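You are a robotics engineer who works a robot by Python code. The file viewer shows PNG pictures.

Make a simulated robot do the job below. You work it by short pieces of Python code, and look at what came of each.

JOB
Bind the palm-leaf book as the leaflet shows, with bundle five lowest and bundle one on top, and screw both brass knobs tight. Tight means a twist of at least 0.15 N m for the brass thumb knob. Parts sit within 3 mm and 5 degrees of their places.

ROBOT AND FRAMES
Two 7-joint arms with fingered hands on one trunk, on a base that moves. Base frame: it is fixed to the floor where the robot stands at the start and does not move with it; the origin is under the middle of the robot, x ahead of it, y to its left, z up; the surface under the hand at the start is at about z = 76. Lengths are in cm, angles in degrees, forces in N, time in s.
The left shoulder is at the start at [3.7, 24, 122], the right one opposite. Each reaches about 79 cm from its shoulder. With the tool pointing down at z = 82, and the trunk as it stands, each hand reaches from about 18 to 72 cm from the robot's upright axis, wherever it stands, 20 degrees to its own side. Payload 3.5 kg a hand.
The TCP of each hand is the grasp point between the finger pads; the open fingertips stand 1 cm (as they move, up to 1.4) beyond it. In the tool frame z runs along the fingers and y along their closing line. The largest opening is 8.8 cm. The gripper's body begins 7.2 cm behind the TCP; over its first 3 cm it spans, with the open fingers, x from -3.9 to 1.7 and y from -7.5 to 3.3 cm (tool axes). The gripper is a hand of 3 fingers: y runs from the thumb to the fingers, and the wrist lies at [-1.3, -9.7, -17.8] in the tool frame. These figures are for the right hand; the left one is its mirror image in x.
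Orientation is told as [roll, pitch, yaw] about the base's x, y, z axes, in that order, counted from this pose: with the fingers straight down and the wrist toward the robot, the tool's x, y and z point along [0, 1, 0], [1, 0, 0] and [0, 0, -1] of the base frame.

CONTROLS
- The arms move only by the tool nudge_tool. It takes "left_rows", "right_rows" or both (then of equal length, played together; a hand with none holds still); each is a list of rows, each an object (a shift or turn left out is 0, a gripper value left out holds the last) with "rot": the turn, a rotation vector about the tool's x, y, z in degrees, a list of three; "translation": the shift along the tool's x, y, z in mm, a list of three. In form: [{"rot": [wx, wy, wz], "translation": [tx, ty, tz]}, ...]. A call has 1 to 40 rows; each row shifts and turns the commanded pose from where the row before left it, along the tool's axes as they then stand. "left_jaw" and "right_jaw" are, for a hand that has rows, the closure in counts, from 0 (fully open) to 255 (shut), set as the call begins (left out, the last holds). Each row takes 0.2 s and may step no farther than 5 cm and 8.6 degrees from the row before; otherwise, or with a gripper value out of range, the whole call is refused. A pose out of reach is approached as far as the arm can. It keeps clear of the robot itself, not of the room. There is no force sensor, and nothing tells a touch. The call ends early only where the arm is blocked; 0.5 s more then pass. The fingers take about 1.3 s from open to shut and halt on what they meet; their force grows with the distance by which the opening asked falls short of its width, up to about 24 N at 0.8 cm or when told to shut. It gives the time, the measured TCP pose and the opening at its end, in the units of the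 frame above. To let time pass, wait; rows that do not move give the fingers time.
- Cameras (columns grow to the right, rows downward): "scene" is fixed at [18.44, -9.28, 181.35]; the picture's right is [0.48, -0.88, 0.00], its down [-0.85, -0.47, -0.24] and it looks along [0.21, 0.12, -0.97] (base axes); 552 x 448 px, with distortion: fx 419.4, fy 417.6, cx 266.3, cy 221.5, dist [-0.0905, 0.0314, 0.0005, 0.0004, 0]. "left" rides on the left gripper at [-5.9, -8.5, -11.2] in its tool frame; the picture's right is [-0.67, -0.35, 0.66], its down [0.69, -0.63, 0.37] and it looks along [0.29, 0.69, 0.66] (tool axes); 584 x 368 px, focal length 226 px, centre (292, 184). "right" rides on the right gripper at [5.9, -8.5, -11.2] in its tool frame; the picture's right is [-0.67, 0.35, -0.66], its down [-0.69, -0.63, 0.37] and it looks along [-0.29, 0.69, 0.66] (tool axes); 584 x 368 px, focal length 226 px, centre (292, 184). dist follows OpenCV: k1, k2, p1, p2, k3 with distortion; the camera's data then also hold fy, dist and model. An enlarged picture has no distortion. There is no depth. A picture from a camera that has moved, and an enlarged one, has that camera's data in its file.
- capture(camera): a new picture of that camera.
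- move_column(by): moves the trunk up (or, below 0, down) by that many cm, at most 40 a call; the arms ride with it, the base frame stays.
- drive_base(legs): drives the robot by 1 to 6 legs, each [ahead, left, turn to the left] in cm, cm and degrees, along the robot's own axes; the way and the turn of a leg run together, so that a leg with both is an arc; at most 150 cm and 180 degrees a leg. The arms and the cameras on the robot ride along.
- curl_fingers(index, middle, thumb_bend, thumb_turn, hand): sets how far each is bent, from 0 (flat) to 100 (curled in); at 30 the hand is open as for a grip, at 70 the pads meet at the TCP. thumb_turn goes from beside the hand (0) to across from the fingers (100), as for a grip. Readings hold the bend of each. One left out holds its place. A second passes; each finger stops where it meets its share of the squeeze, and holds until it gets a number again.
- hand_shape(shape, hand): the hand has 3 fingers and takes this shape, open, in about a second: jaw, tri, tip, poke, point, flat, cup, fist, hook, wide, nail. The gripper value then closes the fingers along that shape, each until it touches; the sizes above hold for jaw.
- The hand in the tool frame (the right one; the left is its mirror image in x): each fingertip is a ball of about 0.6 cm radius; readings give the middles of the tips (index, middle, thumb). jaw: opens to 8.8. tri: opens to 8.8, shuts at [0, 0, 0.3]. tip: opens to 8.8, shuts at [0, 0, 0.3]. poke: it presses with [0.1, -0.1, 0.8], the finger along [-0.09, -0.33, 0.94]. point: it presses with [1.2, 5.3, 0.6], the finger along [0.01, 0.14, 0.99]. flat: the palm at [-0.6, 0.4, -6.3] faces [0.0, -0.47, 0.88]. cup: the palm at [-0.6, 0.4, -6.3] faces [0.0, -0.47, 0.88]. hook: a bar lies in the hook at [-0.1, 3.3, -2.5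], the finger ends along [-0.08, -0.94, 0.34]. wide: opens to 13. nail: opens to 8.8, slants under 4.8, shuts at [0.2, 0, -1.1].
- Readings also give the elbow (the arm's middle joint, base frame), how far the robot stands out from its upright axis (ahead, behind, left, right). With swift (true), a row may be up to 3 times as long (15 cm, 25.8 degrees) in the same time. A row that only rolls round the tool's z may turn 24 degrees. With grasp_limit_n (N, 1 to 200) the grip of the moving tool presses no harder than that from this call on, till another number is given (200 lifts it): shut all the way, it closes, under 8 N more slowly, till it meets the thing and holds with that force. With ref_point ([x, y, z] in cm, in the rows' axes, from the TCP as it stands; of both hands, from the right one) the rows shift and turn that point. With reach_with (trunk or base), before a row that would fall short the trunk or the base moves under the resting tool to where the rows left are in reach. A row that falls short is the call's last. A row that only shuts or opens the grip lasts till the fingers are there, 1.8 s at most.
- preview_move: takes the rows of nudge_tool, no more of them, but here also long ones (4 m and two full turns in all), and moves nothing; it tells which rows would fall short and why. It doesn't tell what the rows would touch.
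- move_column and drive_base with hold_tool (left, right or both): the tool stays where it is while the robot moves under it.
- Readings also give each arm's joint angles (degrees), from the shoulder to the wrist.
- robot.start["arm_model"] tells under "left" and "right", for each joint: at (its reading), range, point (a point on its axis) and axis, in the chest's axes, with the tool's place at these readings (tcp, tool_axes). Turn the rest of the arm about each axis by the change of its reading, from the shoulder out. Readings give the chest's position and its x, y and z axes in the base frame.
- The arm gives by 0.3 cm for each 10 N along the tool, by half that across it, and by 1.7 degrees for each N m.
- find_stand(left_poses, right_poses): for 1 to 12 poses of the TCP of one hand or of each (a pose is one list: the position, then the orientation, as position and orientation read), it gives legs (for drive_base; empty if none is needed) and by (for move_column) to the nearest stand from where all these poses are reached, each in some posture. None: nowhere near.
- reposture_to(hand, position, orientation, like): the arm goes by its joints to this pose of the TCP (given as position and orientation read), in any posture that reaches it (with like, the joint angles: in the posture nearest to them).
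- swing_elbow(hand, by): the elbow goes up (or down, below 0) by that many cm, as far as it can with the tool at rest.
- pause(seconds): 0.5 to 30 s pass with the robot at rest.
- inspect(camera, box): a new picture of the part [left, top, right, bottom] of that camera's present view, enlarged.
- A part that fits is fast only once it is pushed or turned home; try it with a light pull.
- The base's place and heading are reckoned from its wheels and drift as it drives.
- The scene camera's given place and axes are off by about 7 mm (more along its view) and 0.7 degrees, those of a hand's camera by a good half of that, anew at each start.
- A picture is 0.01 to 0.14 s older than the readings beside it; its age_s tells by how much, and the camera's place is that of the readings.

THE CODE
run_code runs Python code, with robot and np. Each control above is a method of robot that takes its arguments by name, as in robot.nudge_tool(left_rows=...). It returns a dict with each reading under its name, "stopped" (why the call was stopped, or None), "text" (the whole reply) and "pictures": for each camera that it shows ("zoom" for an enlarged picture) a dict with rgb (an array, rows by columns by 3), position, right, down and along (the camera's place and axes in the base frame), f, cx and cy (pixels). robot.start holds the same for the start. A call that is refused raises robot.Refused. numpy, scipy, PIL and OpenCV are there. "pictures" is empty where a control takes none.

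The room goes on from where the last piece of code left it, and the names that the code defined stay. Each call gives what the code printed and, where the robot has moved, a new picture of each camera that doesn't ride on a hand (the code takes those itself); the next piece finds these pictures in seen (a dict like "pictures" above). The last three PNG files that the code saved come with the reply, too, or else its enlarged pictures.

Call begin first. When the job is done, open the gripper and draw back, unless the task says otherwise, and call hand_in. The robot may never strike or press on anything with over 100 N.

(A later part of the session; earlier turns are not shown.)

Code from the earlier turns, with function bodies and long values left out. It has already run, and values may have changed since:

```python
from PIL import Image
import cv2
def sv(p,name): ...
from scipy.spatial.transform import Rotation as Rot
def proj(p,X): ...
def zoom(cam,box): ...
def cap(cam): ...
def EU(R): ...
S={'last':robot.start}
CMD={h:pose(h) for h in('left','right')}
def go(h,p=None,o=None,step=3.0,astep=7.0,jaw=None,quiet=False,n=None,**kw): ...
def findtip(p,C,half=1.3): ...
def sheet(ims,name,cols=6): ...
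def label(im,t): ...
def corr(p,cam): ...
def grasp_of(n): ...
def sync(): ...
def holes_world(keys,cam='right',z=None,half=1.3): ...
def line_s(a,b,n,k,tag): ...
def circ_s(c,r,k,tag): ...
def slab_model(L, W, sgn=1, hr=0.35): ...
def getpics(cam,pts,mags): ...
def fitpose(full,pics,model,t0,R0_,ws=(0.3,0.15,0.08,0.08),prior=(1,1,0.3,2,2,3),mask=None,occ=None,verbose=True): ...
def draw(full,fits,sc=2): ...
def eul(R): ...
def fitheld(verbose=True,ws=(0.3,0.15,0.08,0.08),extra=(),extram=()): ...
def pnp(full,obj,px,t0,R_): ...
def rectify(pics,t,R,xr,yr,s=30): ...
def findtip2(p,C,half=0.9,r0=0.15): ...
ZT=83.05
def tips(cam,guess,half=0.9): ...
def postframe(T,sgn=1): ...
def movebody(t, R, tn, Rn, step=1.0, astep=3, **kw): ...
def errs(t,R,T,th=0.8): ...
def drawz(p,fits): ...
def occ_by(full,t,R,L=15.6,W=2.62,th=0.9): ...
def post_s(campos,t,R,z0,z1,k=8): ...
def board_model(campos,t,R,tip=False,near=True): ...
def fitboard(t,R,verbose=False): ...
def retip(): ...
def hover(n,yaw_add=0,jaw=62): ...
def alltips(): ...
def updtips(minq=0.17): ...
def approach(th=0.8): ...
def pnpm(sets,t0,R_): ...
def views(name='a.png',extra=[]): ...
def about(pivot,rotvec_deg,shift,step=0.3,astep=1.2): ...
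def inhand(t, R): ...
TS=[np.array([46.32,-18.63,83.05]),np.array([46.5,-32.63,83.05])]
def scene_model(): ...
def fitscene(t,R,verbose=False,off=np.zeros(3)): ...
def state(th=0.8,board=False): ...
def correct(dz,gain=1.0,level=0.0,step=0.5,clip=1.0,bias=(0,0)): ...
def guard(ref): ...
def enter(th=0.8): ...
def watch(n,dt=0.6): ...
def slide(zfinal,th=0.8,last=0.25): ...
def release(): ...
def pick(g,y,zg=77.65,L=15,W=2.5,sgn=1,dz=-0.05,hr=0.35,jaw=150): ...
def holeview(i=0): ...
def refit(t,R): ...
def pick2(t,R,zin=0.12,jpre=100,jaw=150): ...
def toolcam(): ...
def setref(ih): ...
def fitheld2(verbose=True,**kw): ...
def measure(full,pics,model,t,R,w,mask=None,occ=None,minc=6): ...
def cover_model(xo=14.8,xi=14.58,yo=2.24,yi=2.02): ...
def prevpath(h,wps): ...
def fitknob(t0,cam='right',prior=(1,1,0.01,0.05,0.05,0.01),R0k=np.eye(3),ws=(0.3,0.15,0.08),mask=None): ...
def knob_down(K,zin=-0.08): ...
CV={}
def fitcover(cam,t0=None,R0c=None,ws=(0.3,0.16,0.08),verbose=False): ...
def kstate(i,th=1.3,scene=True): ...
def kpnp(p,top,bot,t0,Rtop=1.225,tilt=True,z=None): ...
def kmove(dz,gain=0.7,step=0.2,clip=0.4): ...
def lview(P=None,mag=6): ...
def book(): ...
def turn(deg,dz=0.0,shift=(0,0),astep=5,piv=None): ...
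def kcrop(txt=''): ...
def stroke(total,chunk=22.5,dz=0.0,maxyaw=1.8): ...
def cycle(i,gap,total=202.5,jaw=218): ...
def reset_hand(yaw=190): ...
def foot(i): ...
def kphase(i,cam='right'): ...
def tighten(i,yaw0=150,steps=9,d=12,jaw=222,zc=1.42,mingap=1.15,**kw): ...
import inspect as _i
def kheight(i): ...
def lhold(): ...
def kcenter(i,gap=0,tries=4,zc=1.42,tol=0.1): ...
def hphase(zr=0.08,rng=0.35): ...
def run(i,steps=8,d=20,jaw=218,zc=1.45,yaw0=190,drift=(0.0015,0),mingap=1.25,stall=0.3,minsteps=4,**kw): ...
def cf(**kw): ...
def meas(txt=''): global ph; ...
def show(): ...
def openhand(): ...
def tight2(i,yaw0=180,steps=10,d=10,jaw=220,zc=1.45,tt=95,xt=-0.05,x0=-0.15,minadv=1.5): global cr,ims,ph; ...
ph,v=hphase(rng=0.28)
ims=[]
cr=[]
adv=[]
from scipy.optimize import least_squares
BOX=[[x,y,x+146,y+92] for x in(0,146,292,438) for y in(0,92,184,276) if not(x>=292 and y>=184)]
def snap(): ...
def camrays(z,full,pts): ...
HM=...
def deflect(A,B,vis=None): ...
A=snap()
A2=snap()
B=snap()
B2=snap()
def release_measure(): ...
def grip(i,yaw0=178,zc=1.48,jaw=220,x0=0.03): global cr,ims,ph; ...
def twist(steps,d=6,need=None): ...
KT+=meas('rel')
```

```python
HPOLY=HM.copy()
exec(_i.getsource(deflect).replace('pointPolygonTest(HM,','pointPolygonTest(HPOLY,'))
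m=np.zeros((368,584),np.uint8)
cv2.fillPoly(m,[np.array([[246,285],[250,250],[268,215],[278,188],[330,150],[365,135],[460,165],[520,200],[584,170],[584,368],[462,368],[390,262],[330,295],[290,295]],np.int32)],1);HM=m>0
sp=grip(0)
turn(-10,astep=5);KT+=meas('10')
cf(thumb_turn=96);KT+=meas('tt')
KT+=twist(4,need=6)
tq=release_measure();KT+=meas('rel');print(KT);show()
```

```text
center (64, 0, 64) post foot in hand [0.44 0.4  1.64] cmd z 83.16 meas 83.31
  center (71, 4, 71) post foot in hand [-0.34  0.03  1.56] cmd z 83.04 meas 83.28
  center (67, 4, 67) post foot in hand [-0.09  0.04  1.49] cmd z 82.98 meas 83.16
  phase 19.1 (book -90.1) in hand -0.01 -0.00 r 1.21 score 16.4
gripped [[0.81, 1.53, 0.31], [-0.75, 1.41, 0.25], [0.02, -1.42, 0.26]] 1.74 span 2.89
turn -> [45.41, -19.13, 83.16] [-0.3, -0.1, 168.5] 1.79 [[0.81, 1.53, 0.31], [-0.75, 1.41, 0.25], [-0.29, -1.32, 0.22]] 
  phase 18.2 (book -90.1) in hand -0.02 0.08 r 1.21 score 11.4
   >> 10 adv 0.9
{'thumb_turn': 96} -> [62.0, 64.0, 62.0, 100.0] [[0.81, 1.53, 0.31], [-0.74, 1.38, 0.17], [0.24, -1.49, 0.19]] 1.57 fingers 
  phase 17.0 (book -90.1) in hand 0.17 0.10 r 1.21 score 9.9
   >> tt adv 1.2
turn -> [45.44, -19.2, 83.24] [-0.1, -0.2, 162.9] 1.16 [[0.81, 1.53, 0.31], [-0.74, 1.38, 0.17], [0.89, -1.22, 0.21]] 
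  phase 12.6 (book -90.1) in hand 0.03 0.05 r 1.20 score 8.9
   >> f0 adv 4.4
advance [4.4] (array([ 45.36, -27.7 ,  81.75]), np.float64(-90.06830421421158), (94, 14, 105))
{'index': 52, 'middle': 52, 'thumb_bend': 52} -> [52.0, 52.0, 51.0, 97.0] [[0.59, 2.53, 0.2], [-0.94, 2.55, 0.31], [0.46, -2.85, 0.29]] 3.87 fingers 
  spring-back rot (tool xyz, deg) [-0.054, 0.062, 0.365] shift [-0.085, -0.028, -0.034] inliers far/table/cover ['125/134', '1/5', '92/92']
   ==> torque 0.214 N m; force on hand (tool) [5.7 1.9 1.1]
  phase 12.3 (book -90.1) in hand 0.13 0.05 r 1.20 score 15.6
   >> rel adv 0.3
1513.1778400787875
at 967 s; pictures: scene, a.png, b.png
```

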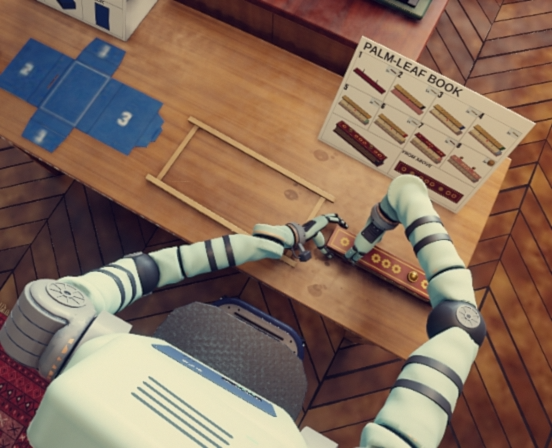

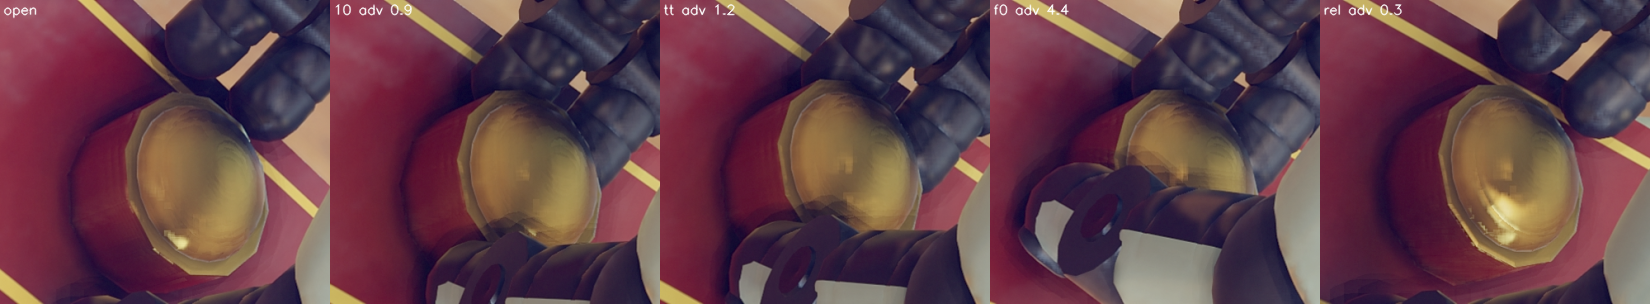

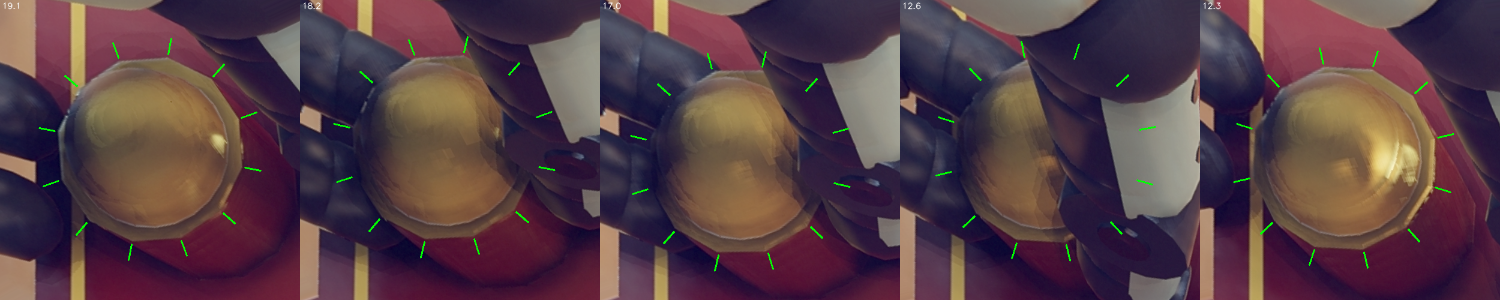

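```python
go('right',CMD['right'][0]+[0,0,3],jaw=150,step=0.6)
b=book();print(b,TS)
d=TS[1]-TS[0]
go('right',CMD['right'][0]+[d[0],d[1],0],step=1.5)
CV['right']=(CV['scene'][0]+[0.02,0.37,0.1],CV['scene'][1])
ih,q=foot(1);print(ih,q)
sv(cap('right'),'a.png');sv(zoom('scene',[310,195,470,325]),'b.png')
```

```text
right t 968.5 pos [45.5, -19.19, 86.23] ori [-0.1, -0.1, 162.7] gap 3.63 cmd [ 45.79 -18.33  85.98] [  0.   0. 162.] j [71.5, 32.4, -81.1, 59.5, 149.8, -109.9, -90.4]  
(array([ 45.36, -27.7 ,  81.75]), np.float64(-90.06523611600133), (107, 14, 117)) [array([ 45.32, -19.53,  83.05]), array([ 45.28, -33.67,  83.05])]
right t 970.9 pos [45.52, -33.39, 86.22] ori [-0.2, -0.1, 162.7] gap 3.63 cmd [ 45.75 -32.47  85.98] [  0.   0. 162.] j [66.5, 47.4, -79.8, 60.7, 151.1, -116.1, -101.0]  
[-0.01  0.23  4.39] (97, 28, 97)
at 971 s; pictures: scene, a.png, b.png
```

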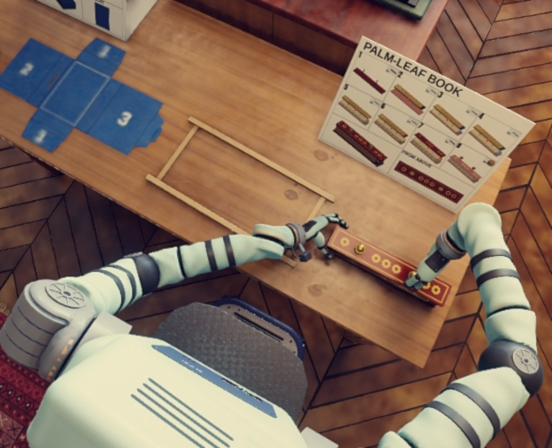

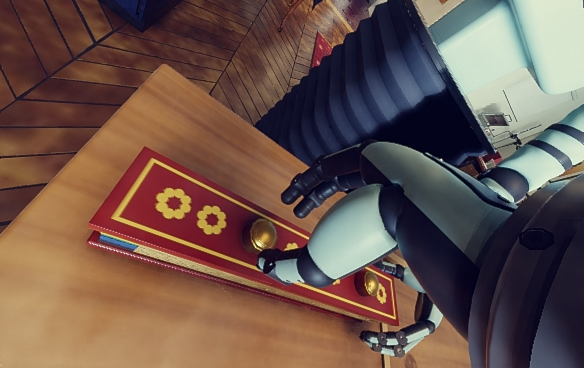

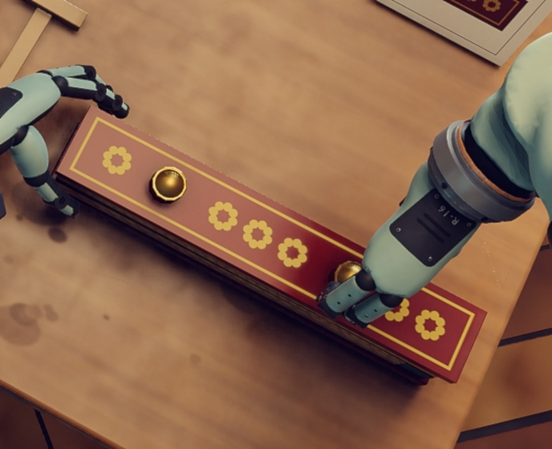

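```python
pc,Rc=CMD['right'];go('right',pc+Rc@np.array([ih[0],ih[1]-0.1,ih[2]-1.75]),step=0.5)
K1=0
sp=grip(1,yaw0=178)
turn(-10,astep=5);K1+=meas('10')
cf(thumb_turn=97);K1+=meas('tt')
K1+=twist(4)
print(K1);show()
```

```text
right t 972.4 pos [45.37, -33.46, 83.59] ori [-0.1, -0.2, 162.7] gap 3.63 cmd [ 45.63 -32.43  83.34] [  0.   0. 162.] j [64.1, 44.7, -79.2, 56.8, 148.2, -114.6, -103.8]  
turn -> [45.33, -33.33, 83.61] [0.0, 0.0, 170.4] 3.63 [[0.74, 2.38, 0.28], [-0.76, 2.43, 0.34], [0.03, -2.4, 0.16]] 
turn -> [45.4, -33.47, 83.65] [0.3, 0.0, 178.5] 3.63 [[0.74, 2.38, 0.28], [-0.76, 2.43, 0.34], [0.03, -2.4, 0.16]] 
  center (99, 24, 99) post foot in hand [-0.08  0.12  1.93] cmd z 83.49 meas 83.65
  center (96, 22, 97) post foot in hand [0.02 0.08 1.6 ] cmd z 83.16 meas 83.44
  center (95, 22, 96) post foot in hand [0.06 0.04 1.53] cmd z 83.07 meas 83.32
  phase 9.2 (book -90.1) in hand 0.05 -0.09 r 1.20 score 14.4
gripped [[0.75, 1.52, 0.3], [-0.77, 1.31, 0.2], [0.03, -1.48, 0.17]] 1.86 span 2.90
turn -> [45.22, -33.26, 83.2] [0.0, -0.3, 168.5] 1.78 [[0.64, 1.4, 0.32], [-0.75, 1.34, 0.35], [-0.27, -1.42, 0.18]] 
  phase 8.3 (book -90.1) in hand 0.00 -0.02 r 1.22 score 9.5
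   >> 10 adv 0.9
{'thumb_turn': 97} -> [62.0, 66.0, 61.0, 98.0] [[0.71, 1.52, 0.3], [-0.7, 1.23, 0.25], [0.51, -1.52, 0.2]] 1.51 fingers 
  phase 3.8 (book -91.1) in hand 0.36 0.01 r 1.22 score 9.0
   >> tt adv 4.5
turn -> [45.27, -33.23, 83.16] [-0.3, -0.1, 163.2] 1.54 [[0.78, 1.55, 0.31], [-0.7, 1.23, 0.25], [0.5, -1.49, 0.17]] 
  phase 26.4 (book -91.2) in hand 0.41 0.06 r 1.21 score 8.9
   >> f0 adv 7.4
turn -> [45.24, -33.27, 83.17] [0.1, 0.0, 156.9] 1.54 [[0.78, 1.55, 0.31], [-0.7, 1.23, 0.25], [0.5, -1.49, 0.17]] 
  phase 20.9 (book -91.3) in hand 0.42 0.07 r 1.21 score 8.9
   >> f1 adv 5.5
turn -> [45.32, -33.14, 83.28] [0.1, -0.2, 150.7] 1.54 [[0.78, 1.55, 0.31], [-0.7, 1.23, 0.25], [0.5, -1.49, 0.17]] 
  phase 15.5 (book -91.5) in hand 0.44 0.09 r 1.21 score 9.6
   >> f2 adv 5.4
turn -> [45.28, -33.19, 83.3] [-0.1, -0.2, 144.9] 1.54 [[0.78, 1.55, 0.31], [-0.7, 1.23, 0.25], [0.54, -1.35, 0.25]] 
  phase 11.2 (book -91.8) in hand 0.46 0.09 r 1.20 score 9.9
   >> f3 adv 4.3
advance [7.4 5.5 5.4 4.3] (array([ 45.11, -27.99,  81.75]), np.float64(-91.77559393475673), (121, 14, 137))
28.01628178210443
at 984 s; pictures: scene, a.png, b.png
```

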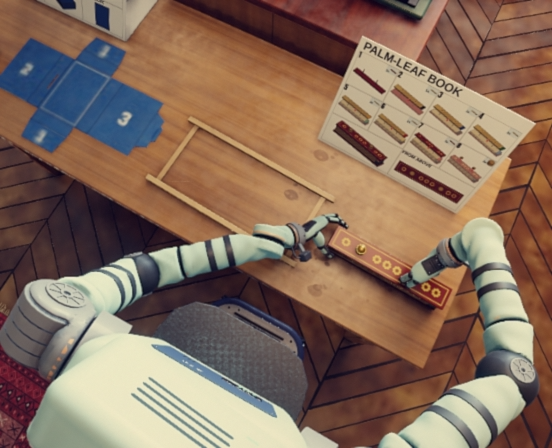

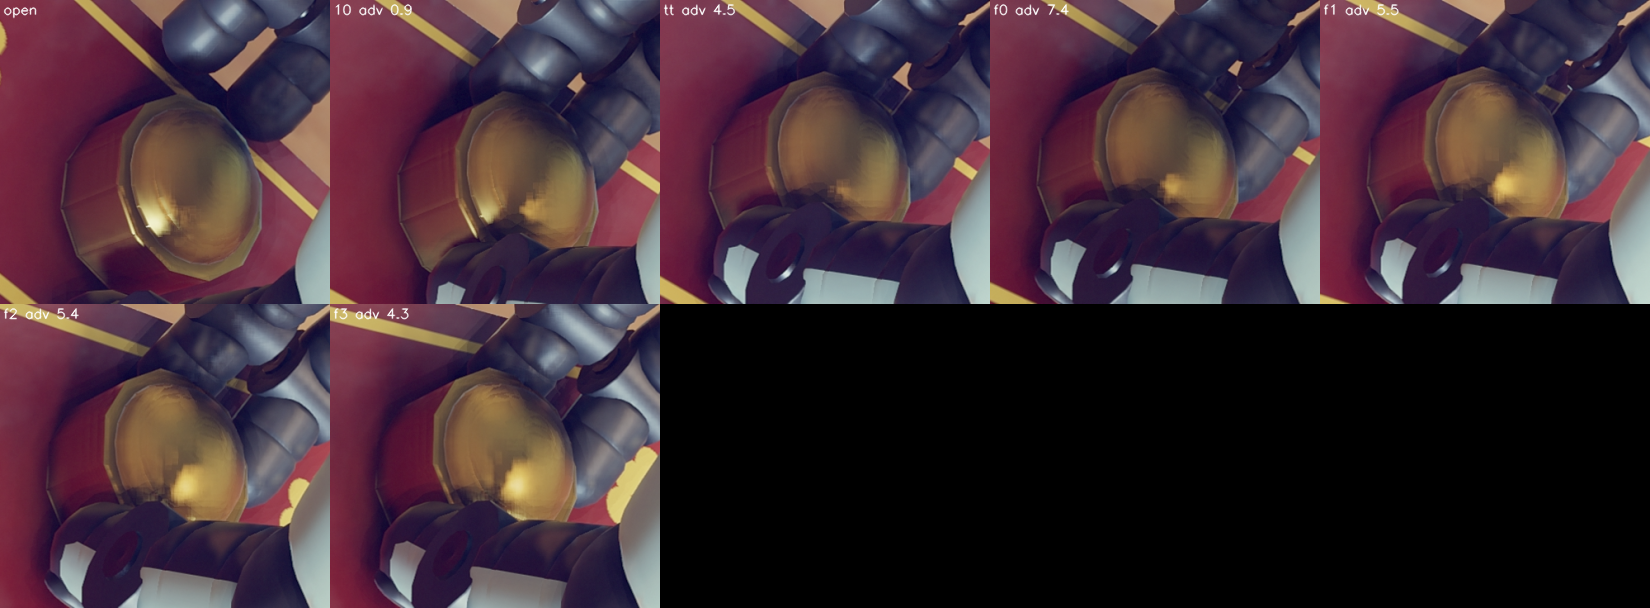

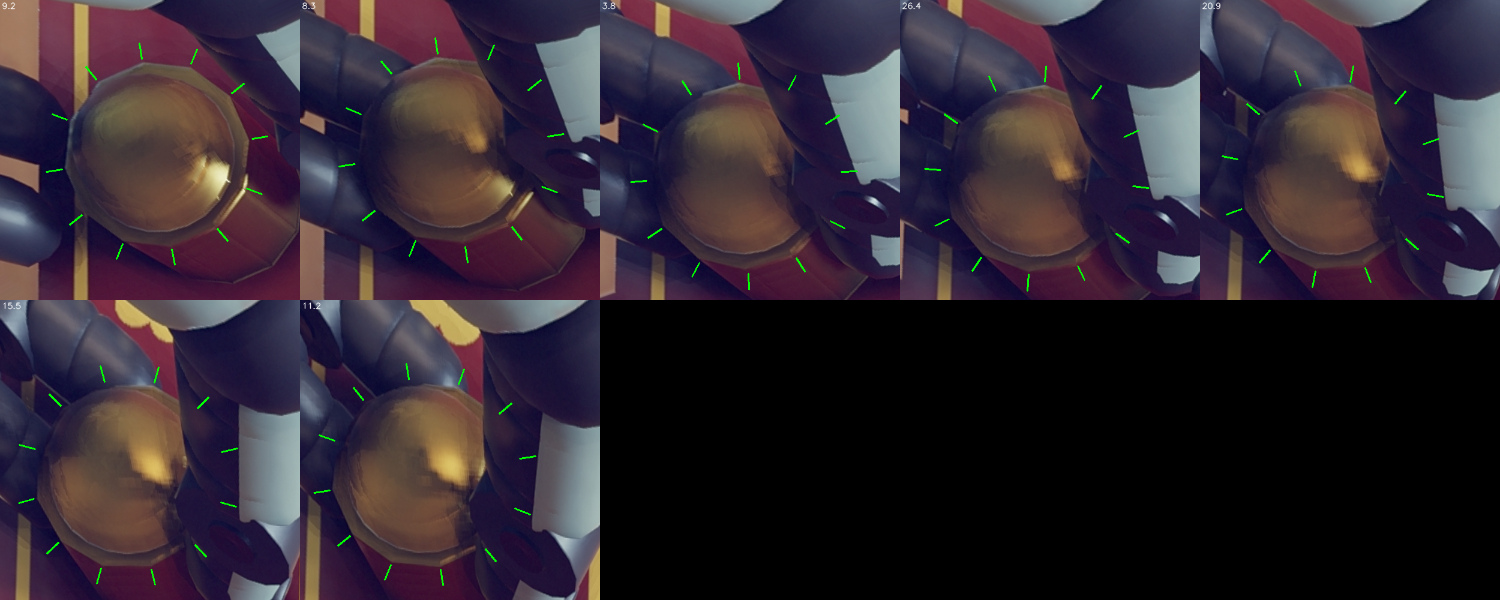

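```python
ims=[];cr=[]
for k in range(6):
    turn(-7,astep=3.5);a=meas(f'g{k}');K1+=a
    T=S['last']['right_fingertips']
    if T[2][0]>0.7 or a<2 or book()[1]<-94.5:break
tq=release_measure();K1+=meas('rel');print(K1,book());show()
```

```text
turn -> [45.26, -33.34, 83.2] [0.1, -0.2, 137.6] 1.54 [[0.78, 1.55, 0.31], [-0.7, 1.23, 0.25], [0.54, -1.35, 0.25]] 
  phase 4.5 (book -91.8) in hand 0.47 0.08 r 1.21 score 10.0
   >> g0 adv 6.7
turn -> [45.4, -33.38, 83.26] [-0.1, 0.2, 130.8] 1.54 [[0.78, 1.55, 0.31], [-0.7, 1.23, 0.25], [0.54, -1.35, 0.25]] 
  phase 28.8 (book -92.1) in hand 0.50 0.10 r 1.20 score 10.7
   >> g1 adv 5.7
turn -> [45.35, -33.42, 83.26] [0.0, -0.1, 123.9] 1.54 [[0.78, 1.55, 0.31], [-0.66, 1.13, 0.19], [0.54, -1.35, 0.25]] 
  phase 23.6 (book -92.4) in hand 0.54 0.10 r 1.21 score 11.9
   >> g2 adv 5.3
turn -> [45.18, -33.31, 83.2] [0.1, 0.2, 116.8] 1.54 [[0.89, 1.67, 0.25], [-0.86, 0.76, 0.05], [0.58, -1.43, 0.13]] 
  phase 23.8 (book -93.1) in hand 0.51 0.08 r 1.21 score 7.8
   >> g3 adv -0.2
{'index': 52, 'middle': 52, 'thumb_bend': 52} -> [51.0, 52.0, 52.0, 98.0] [[0.57, 2.71, 0.35], [-0.95, 2.63, 0.32], [0.32, -2.79, 0.3]] 3.8 fingers 
  spring-back rot (tool xyz, deg) [-0.02, -0.034, 0.289] shift [-0.073, -0.006, -0.051] inliers far/table/cover ['134/152', '22/34', '41/43']
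   ==> torque 0.170 N m; force on hand (tool) [4.9 0.4 1.7]
  phase 12.8 (book -93.1) in hand -0.52 0.17 r 1.15 score 6.6
   >> rel adv 11.0
56.381620500616734 (array([ 44.84, -27.98,  81.75]), np.float64(-93.12413022454905), (116, 14, 136))
at 988 s; pictures: scene, a.png, b.png
```

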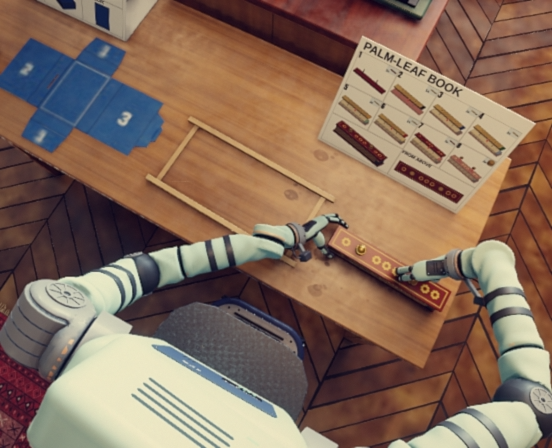

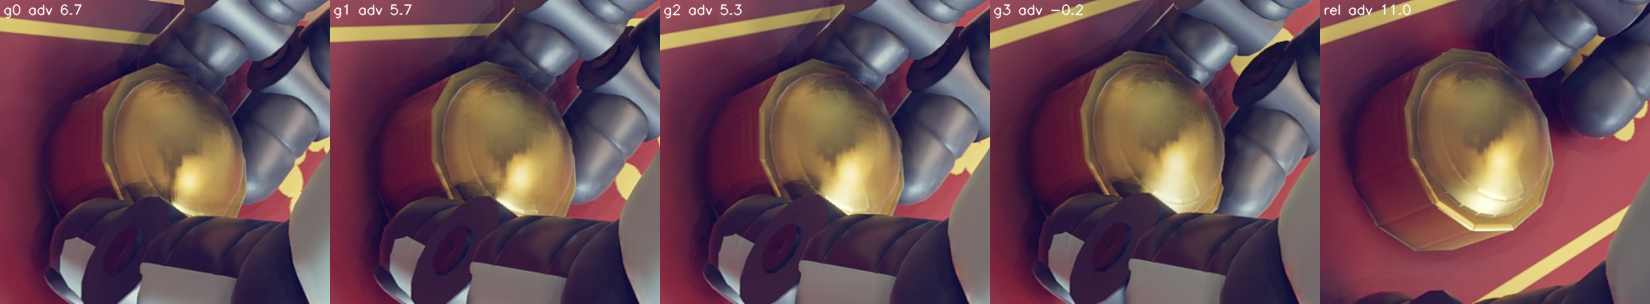

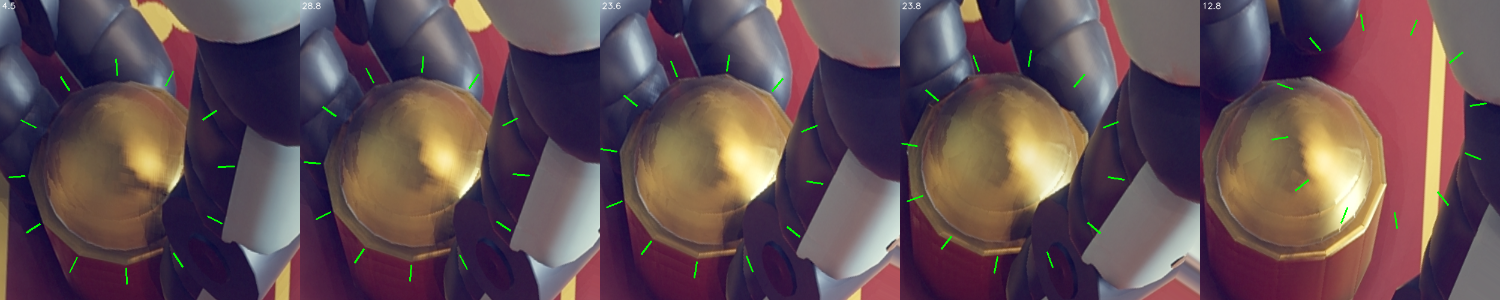

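```python
K1=46
p,Rl=lhold();print(p,EU(Rl),CMD['left'][0],S['last']['left_position'])
go('left',p+[0,0,0.0],Rl,step=0.4,astep=2,jaw=40)
go('left',jaw=100,n=4,quiet=True);go('left',jaw=148,n=5);print(book(),S['last']['left_fingertips'])
pc,Rc=CMD['right'];go('right',pc+Rc@np.array([0.65,0,0]),jaw=150,step=0.3)
sp=grip(1,yaw0=178)
turn(-10,astep=5);K1+=meas('10')
cf(thumb_turn=97);K1+=meas('tt')
K1+=twist(3)
print(K1);show()
```

```text
[ 45.67 -14.62  79.14] [-50.     0.    -3.62] [ 45.32 -13.86  79.14] [45.47, -13.86, 79.26]
left t 989.5 pos [45.81, -14.5, 79.26] ori [-50.0, 0.2, -3.7] gap 7.42 cmd [ 45.67 -14.62  79.14] [-50.     0.    -3.62] j [29.6, 13.5, -51.5, 76.6, 30.1, -26.9, 76.0]  
left t 993.1 pos [45.87, -14.53, 79.25] ori [-49.8, -0.1, -3.4] gap 4.11 cmd [ 45.67 -14.62  79.14] [-50.     0.    -3.62] j [29.4, 13.3, -51.2, 76.6, 29.7, -27.0, 76.2]  
(array([ 44.96, -27.98,  81.75]), np.float64(-93.7481538830137), (119, 14, 137)) [[-0.52, 2.74, 0.28], [1.0, 2.48, 0.29], [-0.17, -3.03, 0.19]]
right t 994.2 pos [44.64, -33.65, 83.25] ori [0.1, 0.2, 116.6] gap 3.62 cmd [ 44.92 -32.68  83.07] [  0.   0. 116.] j [56.7, 58.0, -75.4, 71.0, 146.5, -82.2, -83.7]  
turn -> [44.64, -33.66, 83.45] [-0.3, -0.1, 147.8] 3.62 [[0.83, 2.41, 0.39], [-0.66, 2.46, 0.33], [0.05, -2.49, 0.16]] 
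turn -> [44.76, -33.6, 83.34] [-0.3, 0.1, 178.5] 3.62 [[0.83, 2.41, 0.39], [-0.66, 2.46, 0.33], [0.05, -2.49, 0.16]] 
  center (89, 20, 91) post foot in hand [0.07 0.37 1.66] cmd z 83.22 meas 83.34
  center (87, 18, 88) post foot in hand [-0.05  0.05  1.53] cmd z 83.08 meas 83.23
  phase 23.5 (book -93.9) in hand -0.05 -0.14 r 1.20 score 14.2
gripped [[0.78, 1.31, 0.4], [-0.81, 1.63, 0.36], [0.0, -1.81, 0.29]] 1.6 span 3.28
turn -> [44.57, -33.84, 83.15] [-0.1, 0.0, 168.6] 1.57 [[0.78, 1.31, 0.4], [-0.75, 1.61, 0.44], [-0.35, -1.67, 0.21]] 
  phase 23.5 (book -93.9) in hand -0.27 -0.10 r 1.20 score 12.1
   >> 10 adv -0.0
{'thumb_turn': 97} -> [63.0, 59.0, 64.0, 100.0] [[0.89, 1.32, 0.43], [-0.75, 1.61, 0.44], [-0.26, -1.74, 0.28]] 1.69 fingers 
  phase 24.0 (book -93.9) in hand -0.21 -0.09 r 1.20 score 10.9
   >> tt adv -0.5
turn -> [44.47, -33.85, 83.29] [0.0, -0.3, 163.3] 1.7 [[0.89, 1.32, 0.43], [-0.75, 1.61, 0.44], [-0.26, -1.74, 0.28]] 
  phase 21.7 (book -93.9) in hand -0.25 -0.07 r 1.20 score 11.3
   >> f0 adv 2.3
turn -> [44.49, -33.8, 83.28] [0.0, -0.3, 156.8] 1.78 [[0.89, 1.32, 0.43], [-0.75, 1.61, 0.44], [-0.26, -1.72, 0.24]] 
  phase 19.1 (book -94.0) in hand -0.23 -0.05 r 1.21 score 12.2
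   >> f1 adv 2.6
turn -> [44.37, -33.63, 83.37] [0.2, 0.2, 151.0] 1.88 [[0.89, 1.36, 0.36], [-0.78, 1.56, 0.49], [-0.48, -1.65, 0.26]] 
  phase 17.3 (book -94.0) in hand -0.18 -0.04 r 1.20 score 12.8
   >> f2 adv 1.8
advance [2.3 2.6 1.8] (array([ 44.93, -27.93,  81.75]), np.float64(-93.99224612575036), (116, 14, 133))
52.225723078566375
at 1005 s; pictures: scene, a.png, b.png
```

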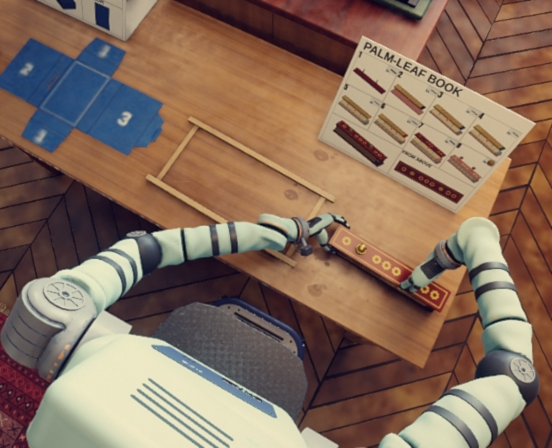

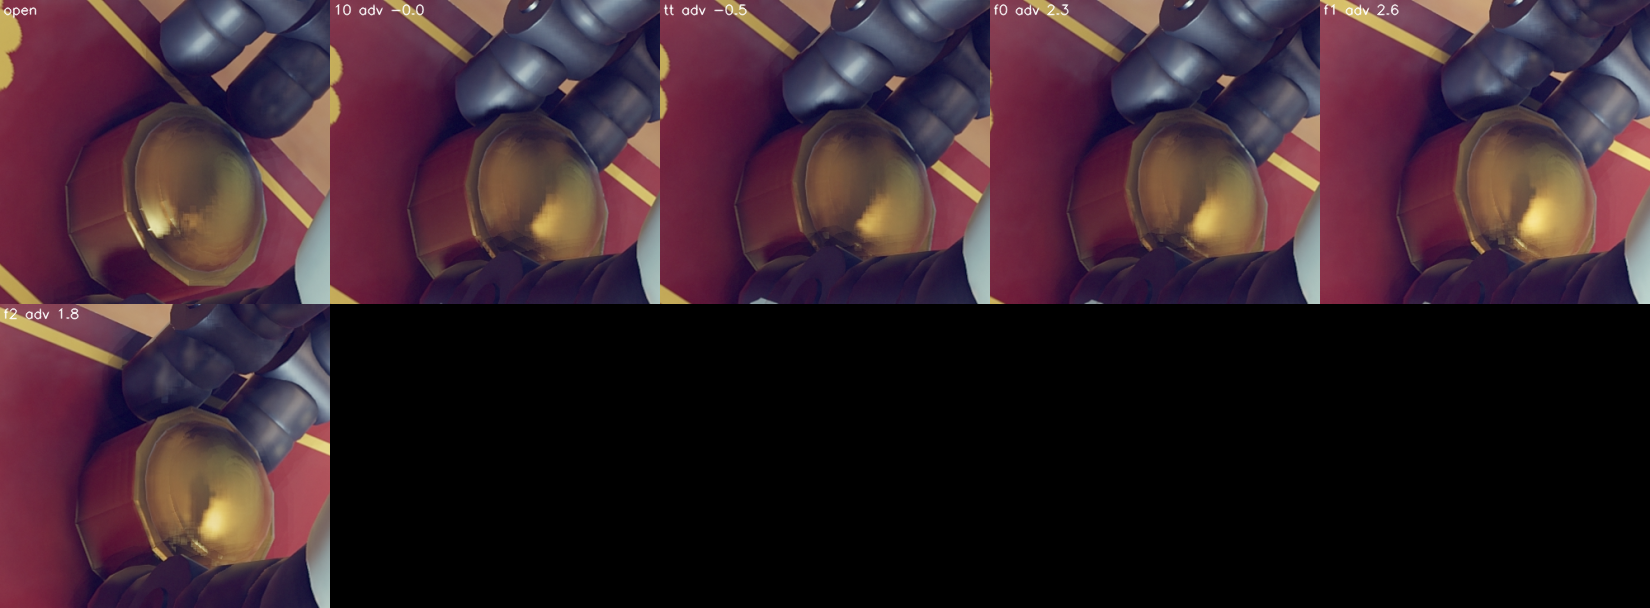

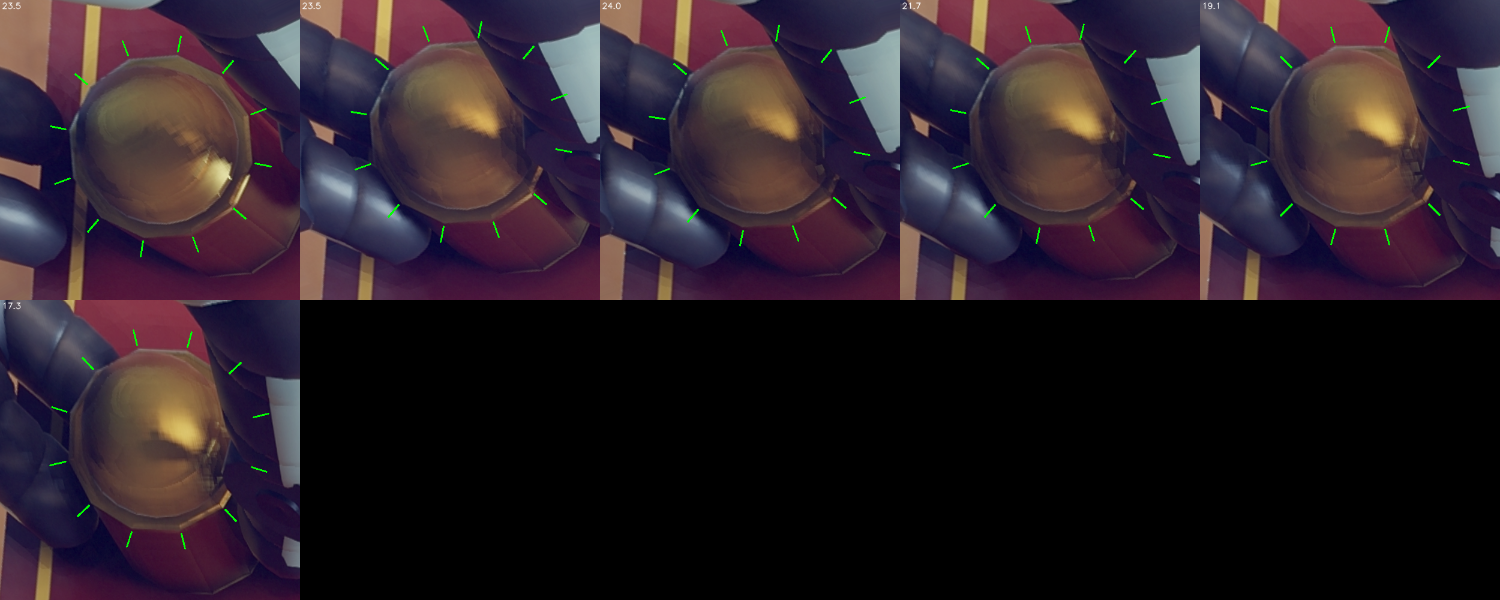

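```python
tq=release_measure();print(hphase()[0],book())
```

```text
{'index': 52, 'middle': 52, 'thumb_bend': 52} -> [52.0, 52.0, 54.0, 98.0] [[0.47, 2.65, 0.29], [-0.95, 2.6, 0.31], [0.37, -2.68, 0.27]] 3.76 fingers 
  spring-back rot (tool xyz, deg) [0.168, -0.116, 1.386] shift [-0.089, -0.073, -0.037] inliers far/table/cover ['73/137', '0/4', '35/35']
   ==> torque 0.815 N m; force on hand (tool) [5.9 4.9 1.2]
  phase 18.2 (book -94.1) in hand -0.08 0.01 r 1.20 score 15.2
18.239483426197836 (array([ 44.9 , -27.95,  81.75]), np.float64(-94.06146067234873), (117, 14, 134))
at 1006 s; pictures: scene, 6202_zoom.png, 6203_zoom.png, 6204_zoom.png
```

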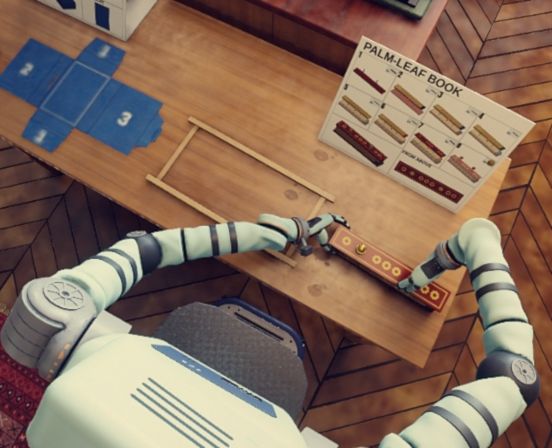

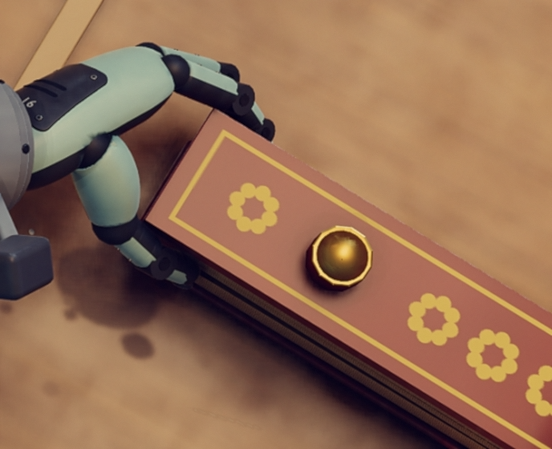

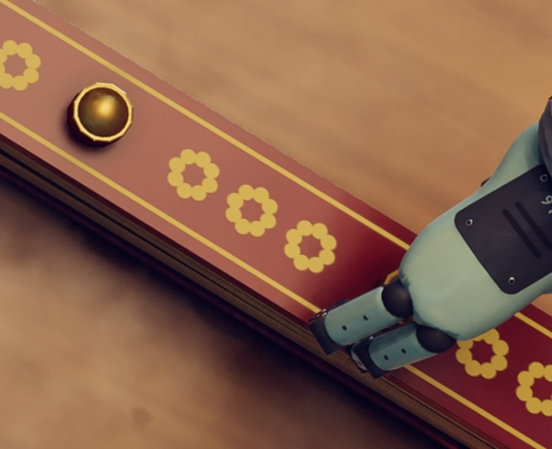

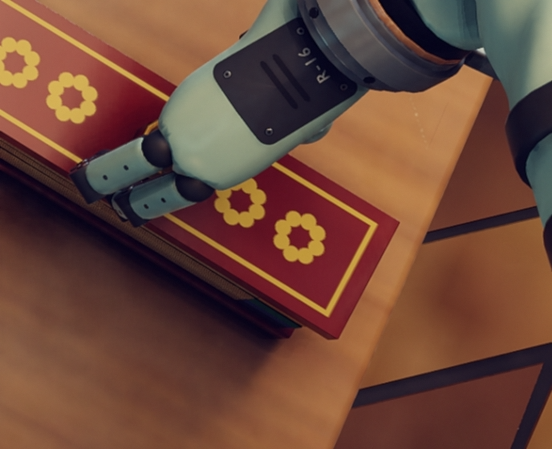

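```python
print(S['last']['right_position'],S['last']['right_orientation'])
p0=robot.start['pictures']['scene'];now=cap('scene')
def up(p,box=(305,200,465,320),m=6):
    return cv2.resize(p['rgb'][box[1]:box[3],box[0]:box[2]],None,fx=m,fy=m,interpolation=cv2.INTER_CUBIC)
def mark(im,P,col,box=(305,200,465,320),m=6):
    for u,v in proj(corr(now,'scene'),np.array(P)):cv2.circle(im,(int((u-box[0]+0.5)*m),int((v-box[1]+0.5)*m)),4,col,1)
a=up(p0);b=up(now)
Rt0=Rot.from_euler('z',-94.4,degrees=True).as_matrix();c0=np.array([43.9,-26.4,81.75])
for im,(c,R) in((a,(c0,Rt0)),(b,CV['scene'])):
    mark(im,[np.r_[(c+R@np.array([x,-0.05,0]))[:2],ZT] for x in(-8.14,5.92)],(0,255,0))
    mark(im,[np.r_[(c+R@np.array([x,-0.05,0]))[:2],76.6] for x in(-8.14,5.92)],(0,255,255))
sheet([a,b],'a.png',2)
```

```text
[44.59, -33.59, 83.27] [0.0, 0.1, 150.6]
at 1006 s; pictures: a.png
```

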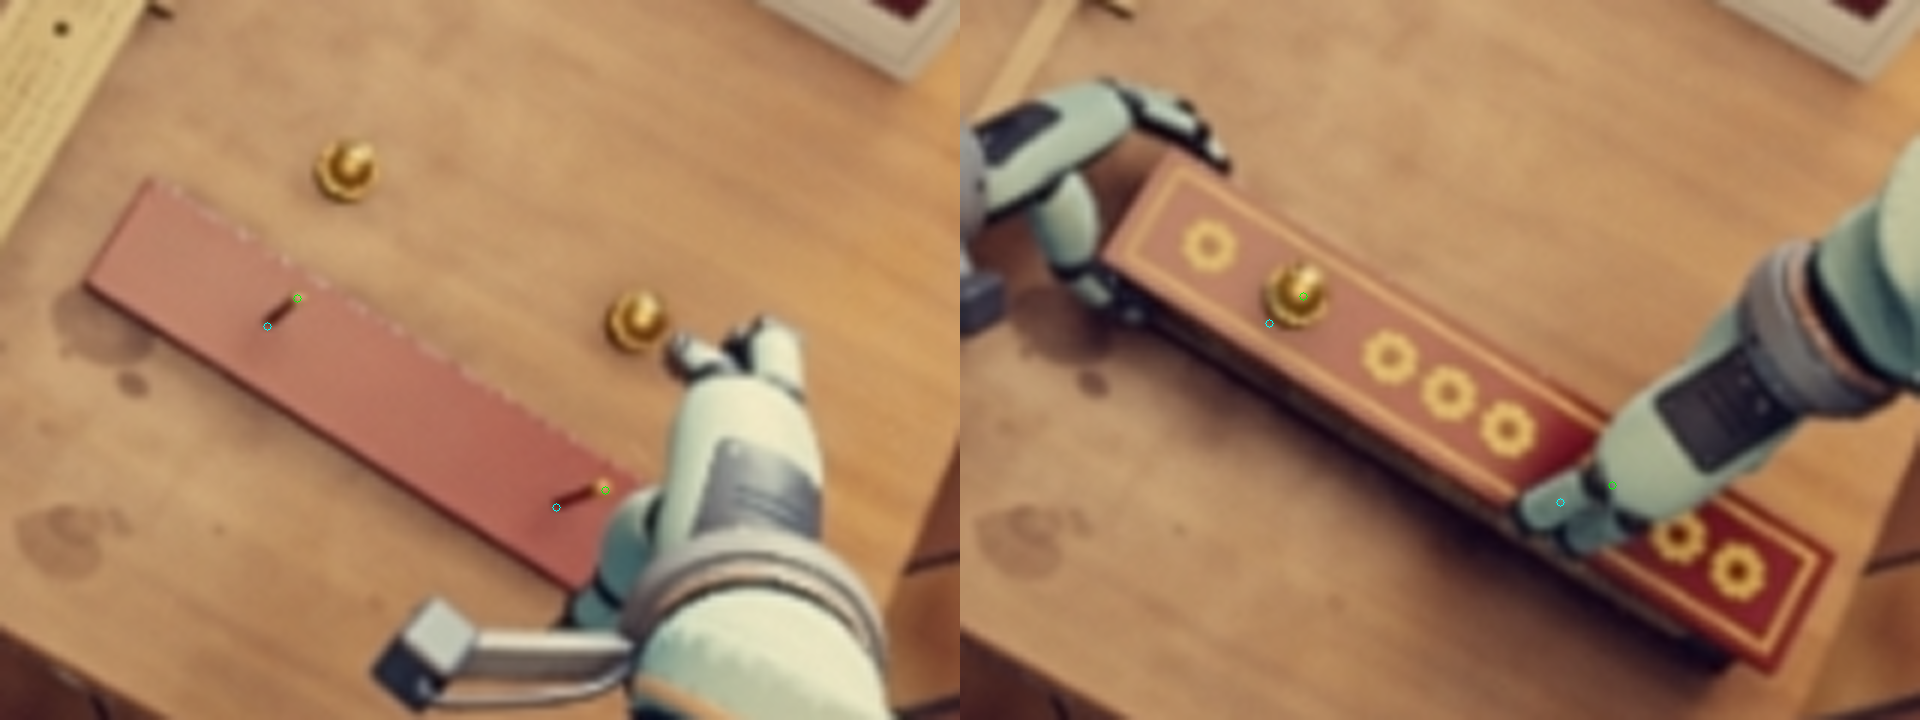

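```python
def release_measure(vis='c.png'):
    r0=robot.pause(seconds=0.5)
    A=snap();r1=cf(index=52,middle=52,thumb_bend=52);B=snap();S['AB']=(A,B);x=deflect(A,B,vis)
    print('   readings',r0['right_position'],r0['right_orientation'],'->',r1['right_position'],r1['right_orientation'])
    F=-x[3:]/np.array([0.015,0.015,0.03]);print('   ==> torque %.3f N m; force on hand (tool) %s'%(x[2]/1.7,np.round(F,1)));return x[2]/1.7
sp=grip(1,yaw0=178,zc=1.5)
turn(-10,astep=5);K1+=meas('10')
cf(thumb_turn=97);K1+=meas('tt')
K1+=twist(4,need=7)
tq=release_measure();K1+=meas('rel');print(K1);show()
```

```text
turn -> [44.49, -33.75, 83.28] [0.0, 0.1, 164.5] 3.69 [[0.72, 2.37, 0.24], [-0.75, 2.4, 0.3], [-0.06, -2.54, 0.16]] 
turn -> [44.54, -33.67, 83.3] [-0.2, -0.1, 178.4] 3.69 [[0.72, 2.37, 0.24], [-0.75, 2.4, 0.3], [-0.06, -2.54, 0.16]] 
  center (87, 18, 87) post foot in hand [-0.09  0.18  1.61] cmd z 83.23 meas 83.30
  center (88, 18, 89) post foot in hand [-0.06  0.1   1.57] cmd z 83.15 meas 83.27
  center (90, 18, 91) post foot in hand [0.11 0.04 1.51] cmd z 83.09 meas 83.27
  center (88, 18, 89) post foot in hand [0.06 0.08 1.54] cmd z 83.09 meas 83.29
  phase 18.5 (book -94.1) in hand 0.06 -0.13 r 1.20 score 15.0
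gripped [[0.81, 1.4, 0.42], [-0.82, 1.53, 0.35], [0.01, -1.69, 0.37]] 1.61 span 3.15
turn -> [44.28, -33.77, 83.28] [0.3, 0.0, 168.5] 1.56 [[0.73, 1.33, 0.31], [-0.74, 1.7, 0.33], [-0.21, -1.76, 0.33]] 
  phase 18.5 (book -94.2) in hand -0.15 -0.16 r 1.20 score 10.6
   >> 10 adv -0.1
{'thumb_turn': 97} -> [63.0, 60.0, 61.0, 100.0] [[0.79, 1.25, 0.41], [-0.78, 1.6, 0.45], [0.04, -1.79, 0.3]] 1.69 fingers 
  phase 17.4 (book -94.2) in hand -0.11 -0.18 r 1.19 score 10.6
   >> tt adv 1.2
turn -> [44.31, -33.76, 83.31] [-0.1, 0.0, 162.9] 1.74 [[0.87, 1.36, 0.43], [-0.78, 1.6, 0.45], [-0.15, -1.81, 0.32]] 
  phase 16.4 (book -94.2) in hand -0.13 -0.14 r 1.20 score 10.8
   >> f0 adv 0.9
turn -> [44.44, -33.66, 83.27] [0.0, -0.4, 157.0] 1.81 [[0.88, 1.37, 0.41], [-0.66, 1.64, 0.31], [-0.03, -1.69, 0.26]] 
  phase 14.9 (book -94.2) in hand -0.14 -0.11 r 1.20 score 11.5
   >> f1 adv 1.5
turn -> [44.44, -33.61, 83.27] [0.1, -0.1, 150.8] 1.86 [[0.87, 1.53, 0.39], [-0.72, 1.54, 0.45], [-0.19, -1.79, 0.35]] 
  phase 16.0 (book -94.2) in hand -0.12 -0.09 r 1.20 score 12.3
   >> f2 adv -1.1
turn -> [44.49, -33.68, 83.34] [0.1, -0.3, 144.8] 1.87 [[0.77, 1.4, 0.34], [-0.72, 1.54, 0.45], [-0.09, -1.8, 0.37]] 
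  phase 14.0 (book -94.2) in hand -0.06 -0.10 r 1.20 score 12.3
   >> f3 adv 2.0
advance [ 0.9  1.5 -1.1  2. ] (array([ 44.86, -27.92,  81.75]), np.float64(-94.23097203360005), (123, 14, 137))
{'index': 52, 'middle': 52, 'thumb_bend': 52} -> [52.0, 52.0, 54.0, 98.0] [[0.52, 2.52, 0.37], [-0.88, 2.6, 0.43], [0.44, -2.56, 0.4]] 3.74 fingers 
  spring-back rot (tool xyz, deg) [0.011, 0.019, 0.064] shift [-0.021, -0.007, 0.043] inliers far/table/cover ['133/162', '5/7', '43/43']
   readings [44.48, -33.64, 83.33] [0.0, -0.3, 144.8] -> [44.42, -33.55, 83.31] [0.1, -0.3, 144.8]
   ==> torque 0.038 N m; force on hand (tool) [ 1.4  0.5 -1.4]
  phase 15.5 (book -94.2) in hand -0.05 -0.08 r 1.21 score 15.1
   >> rel adv -1.5
55.155026901640525
at 1019 s; pictures: scene, c.png, a.png, b.png
```

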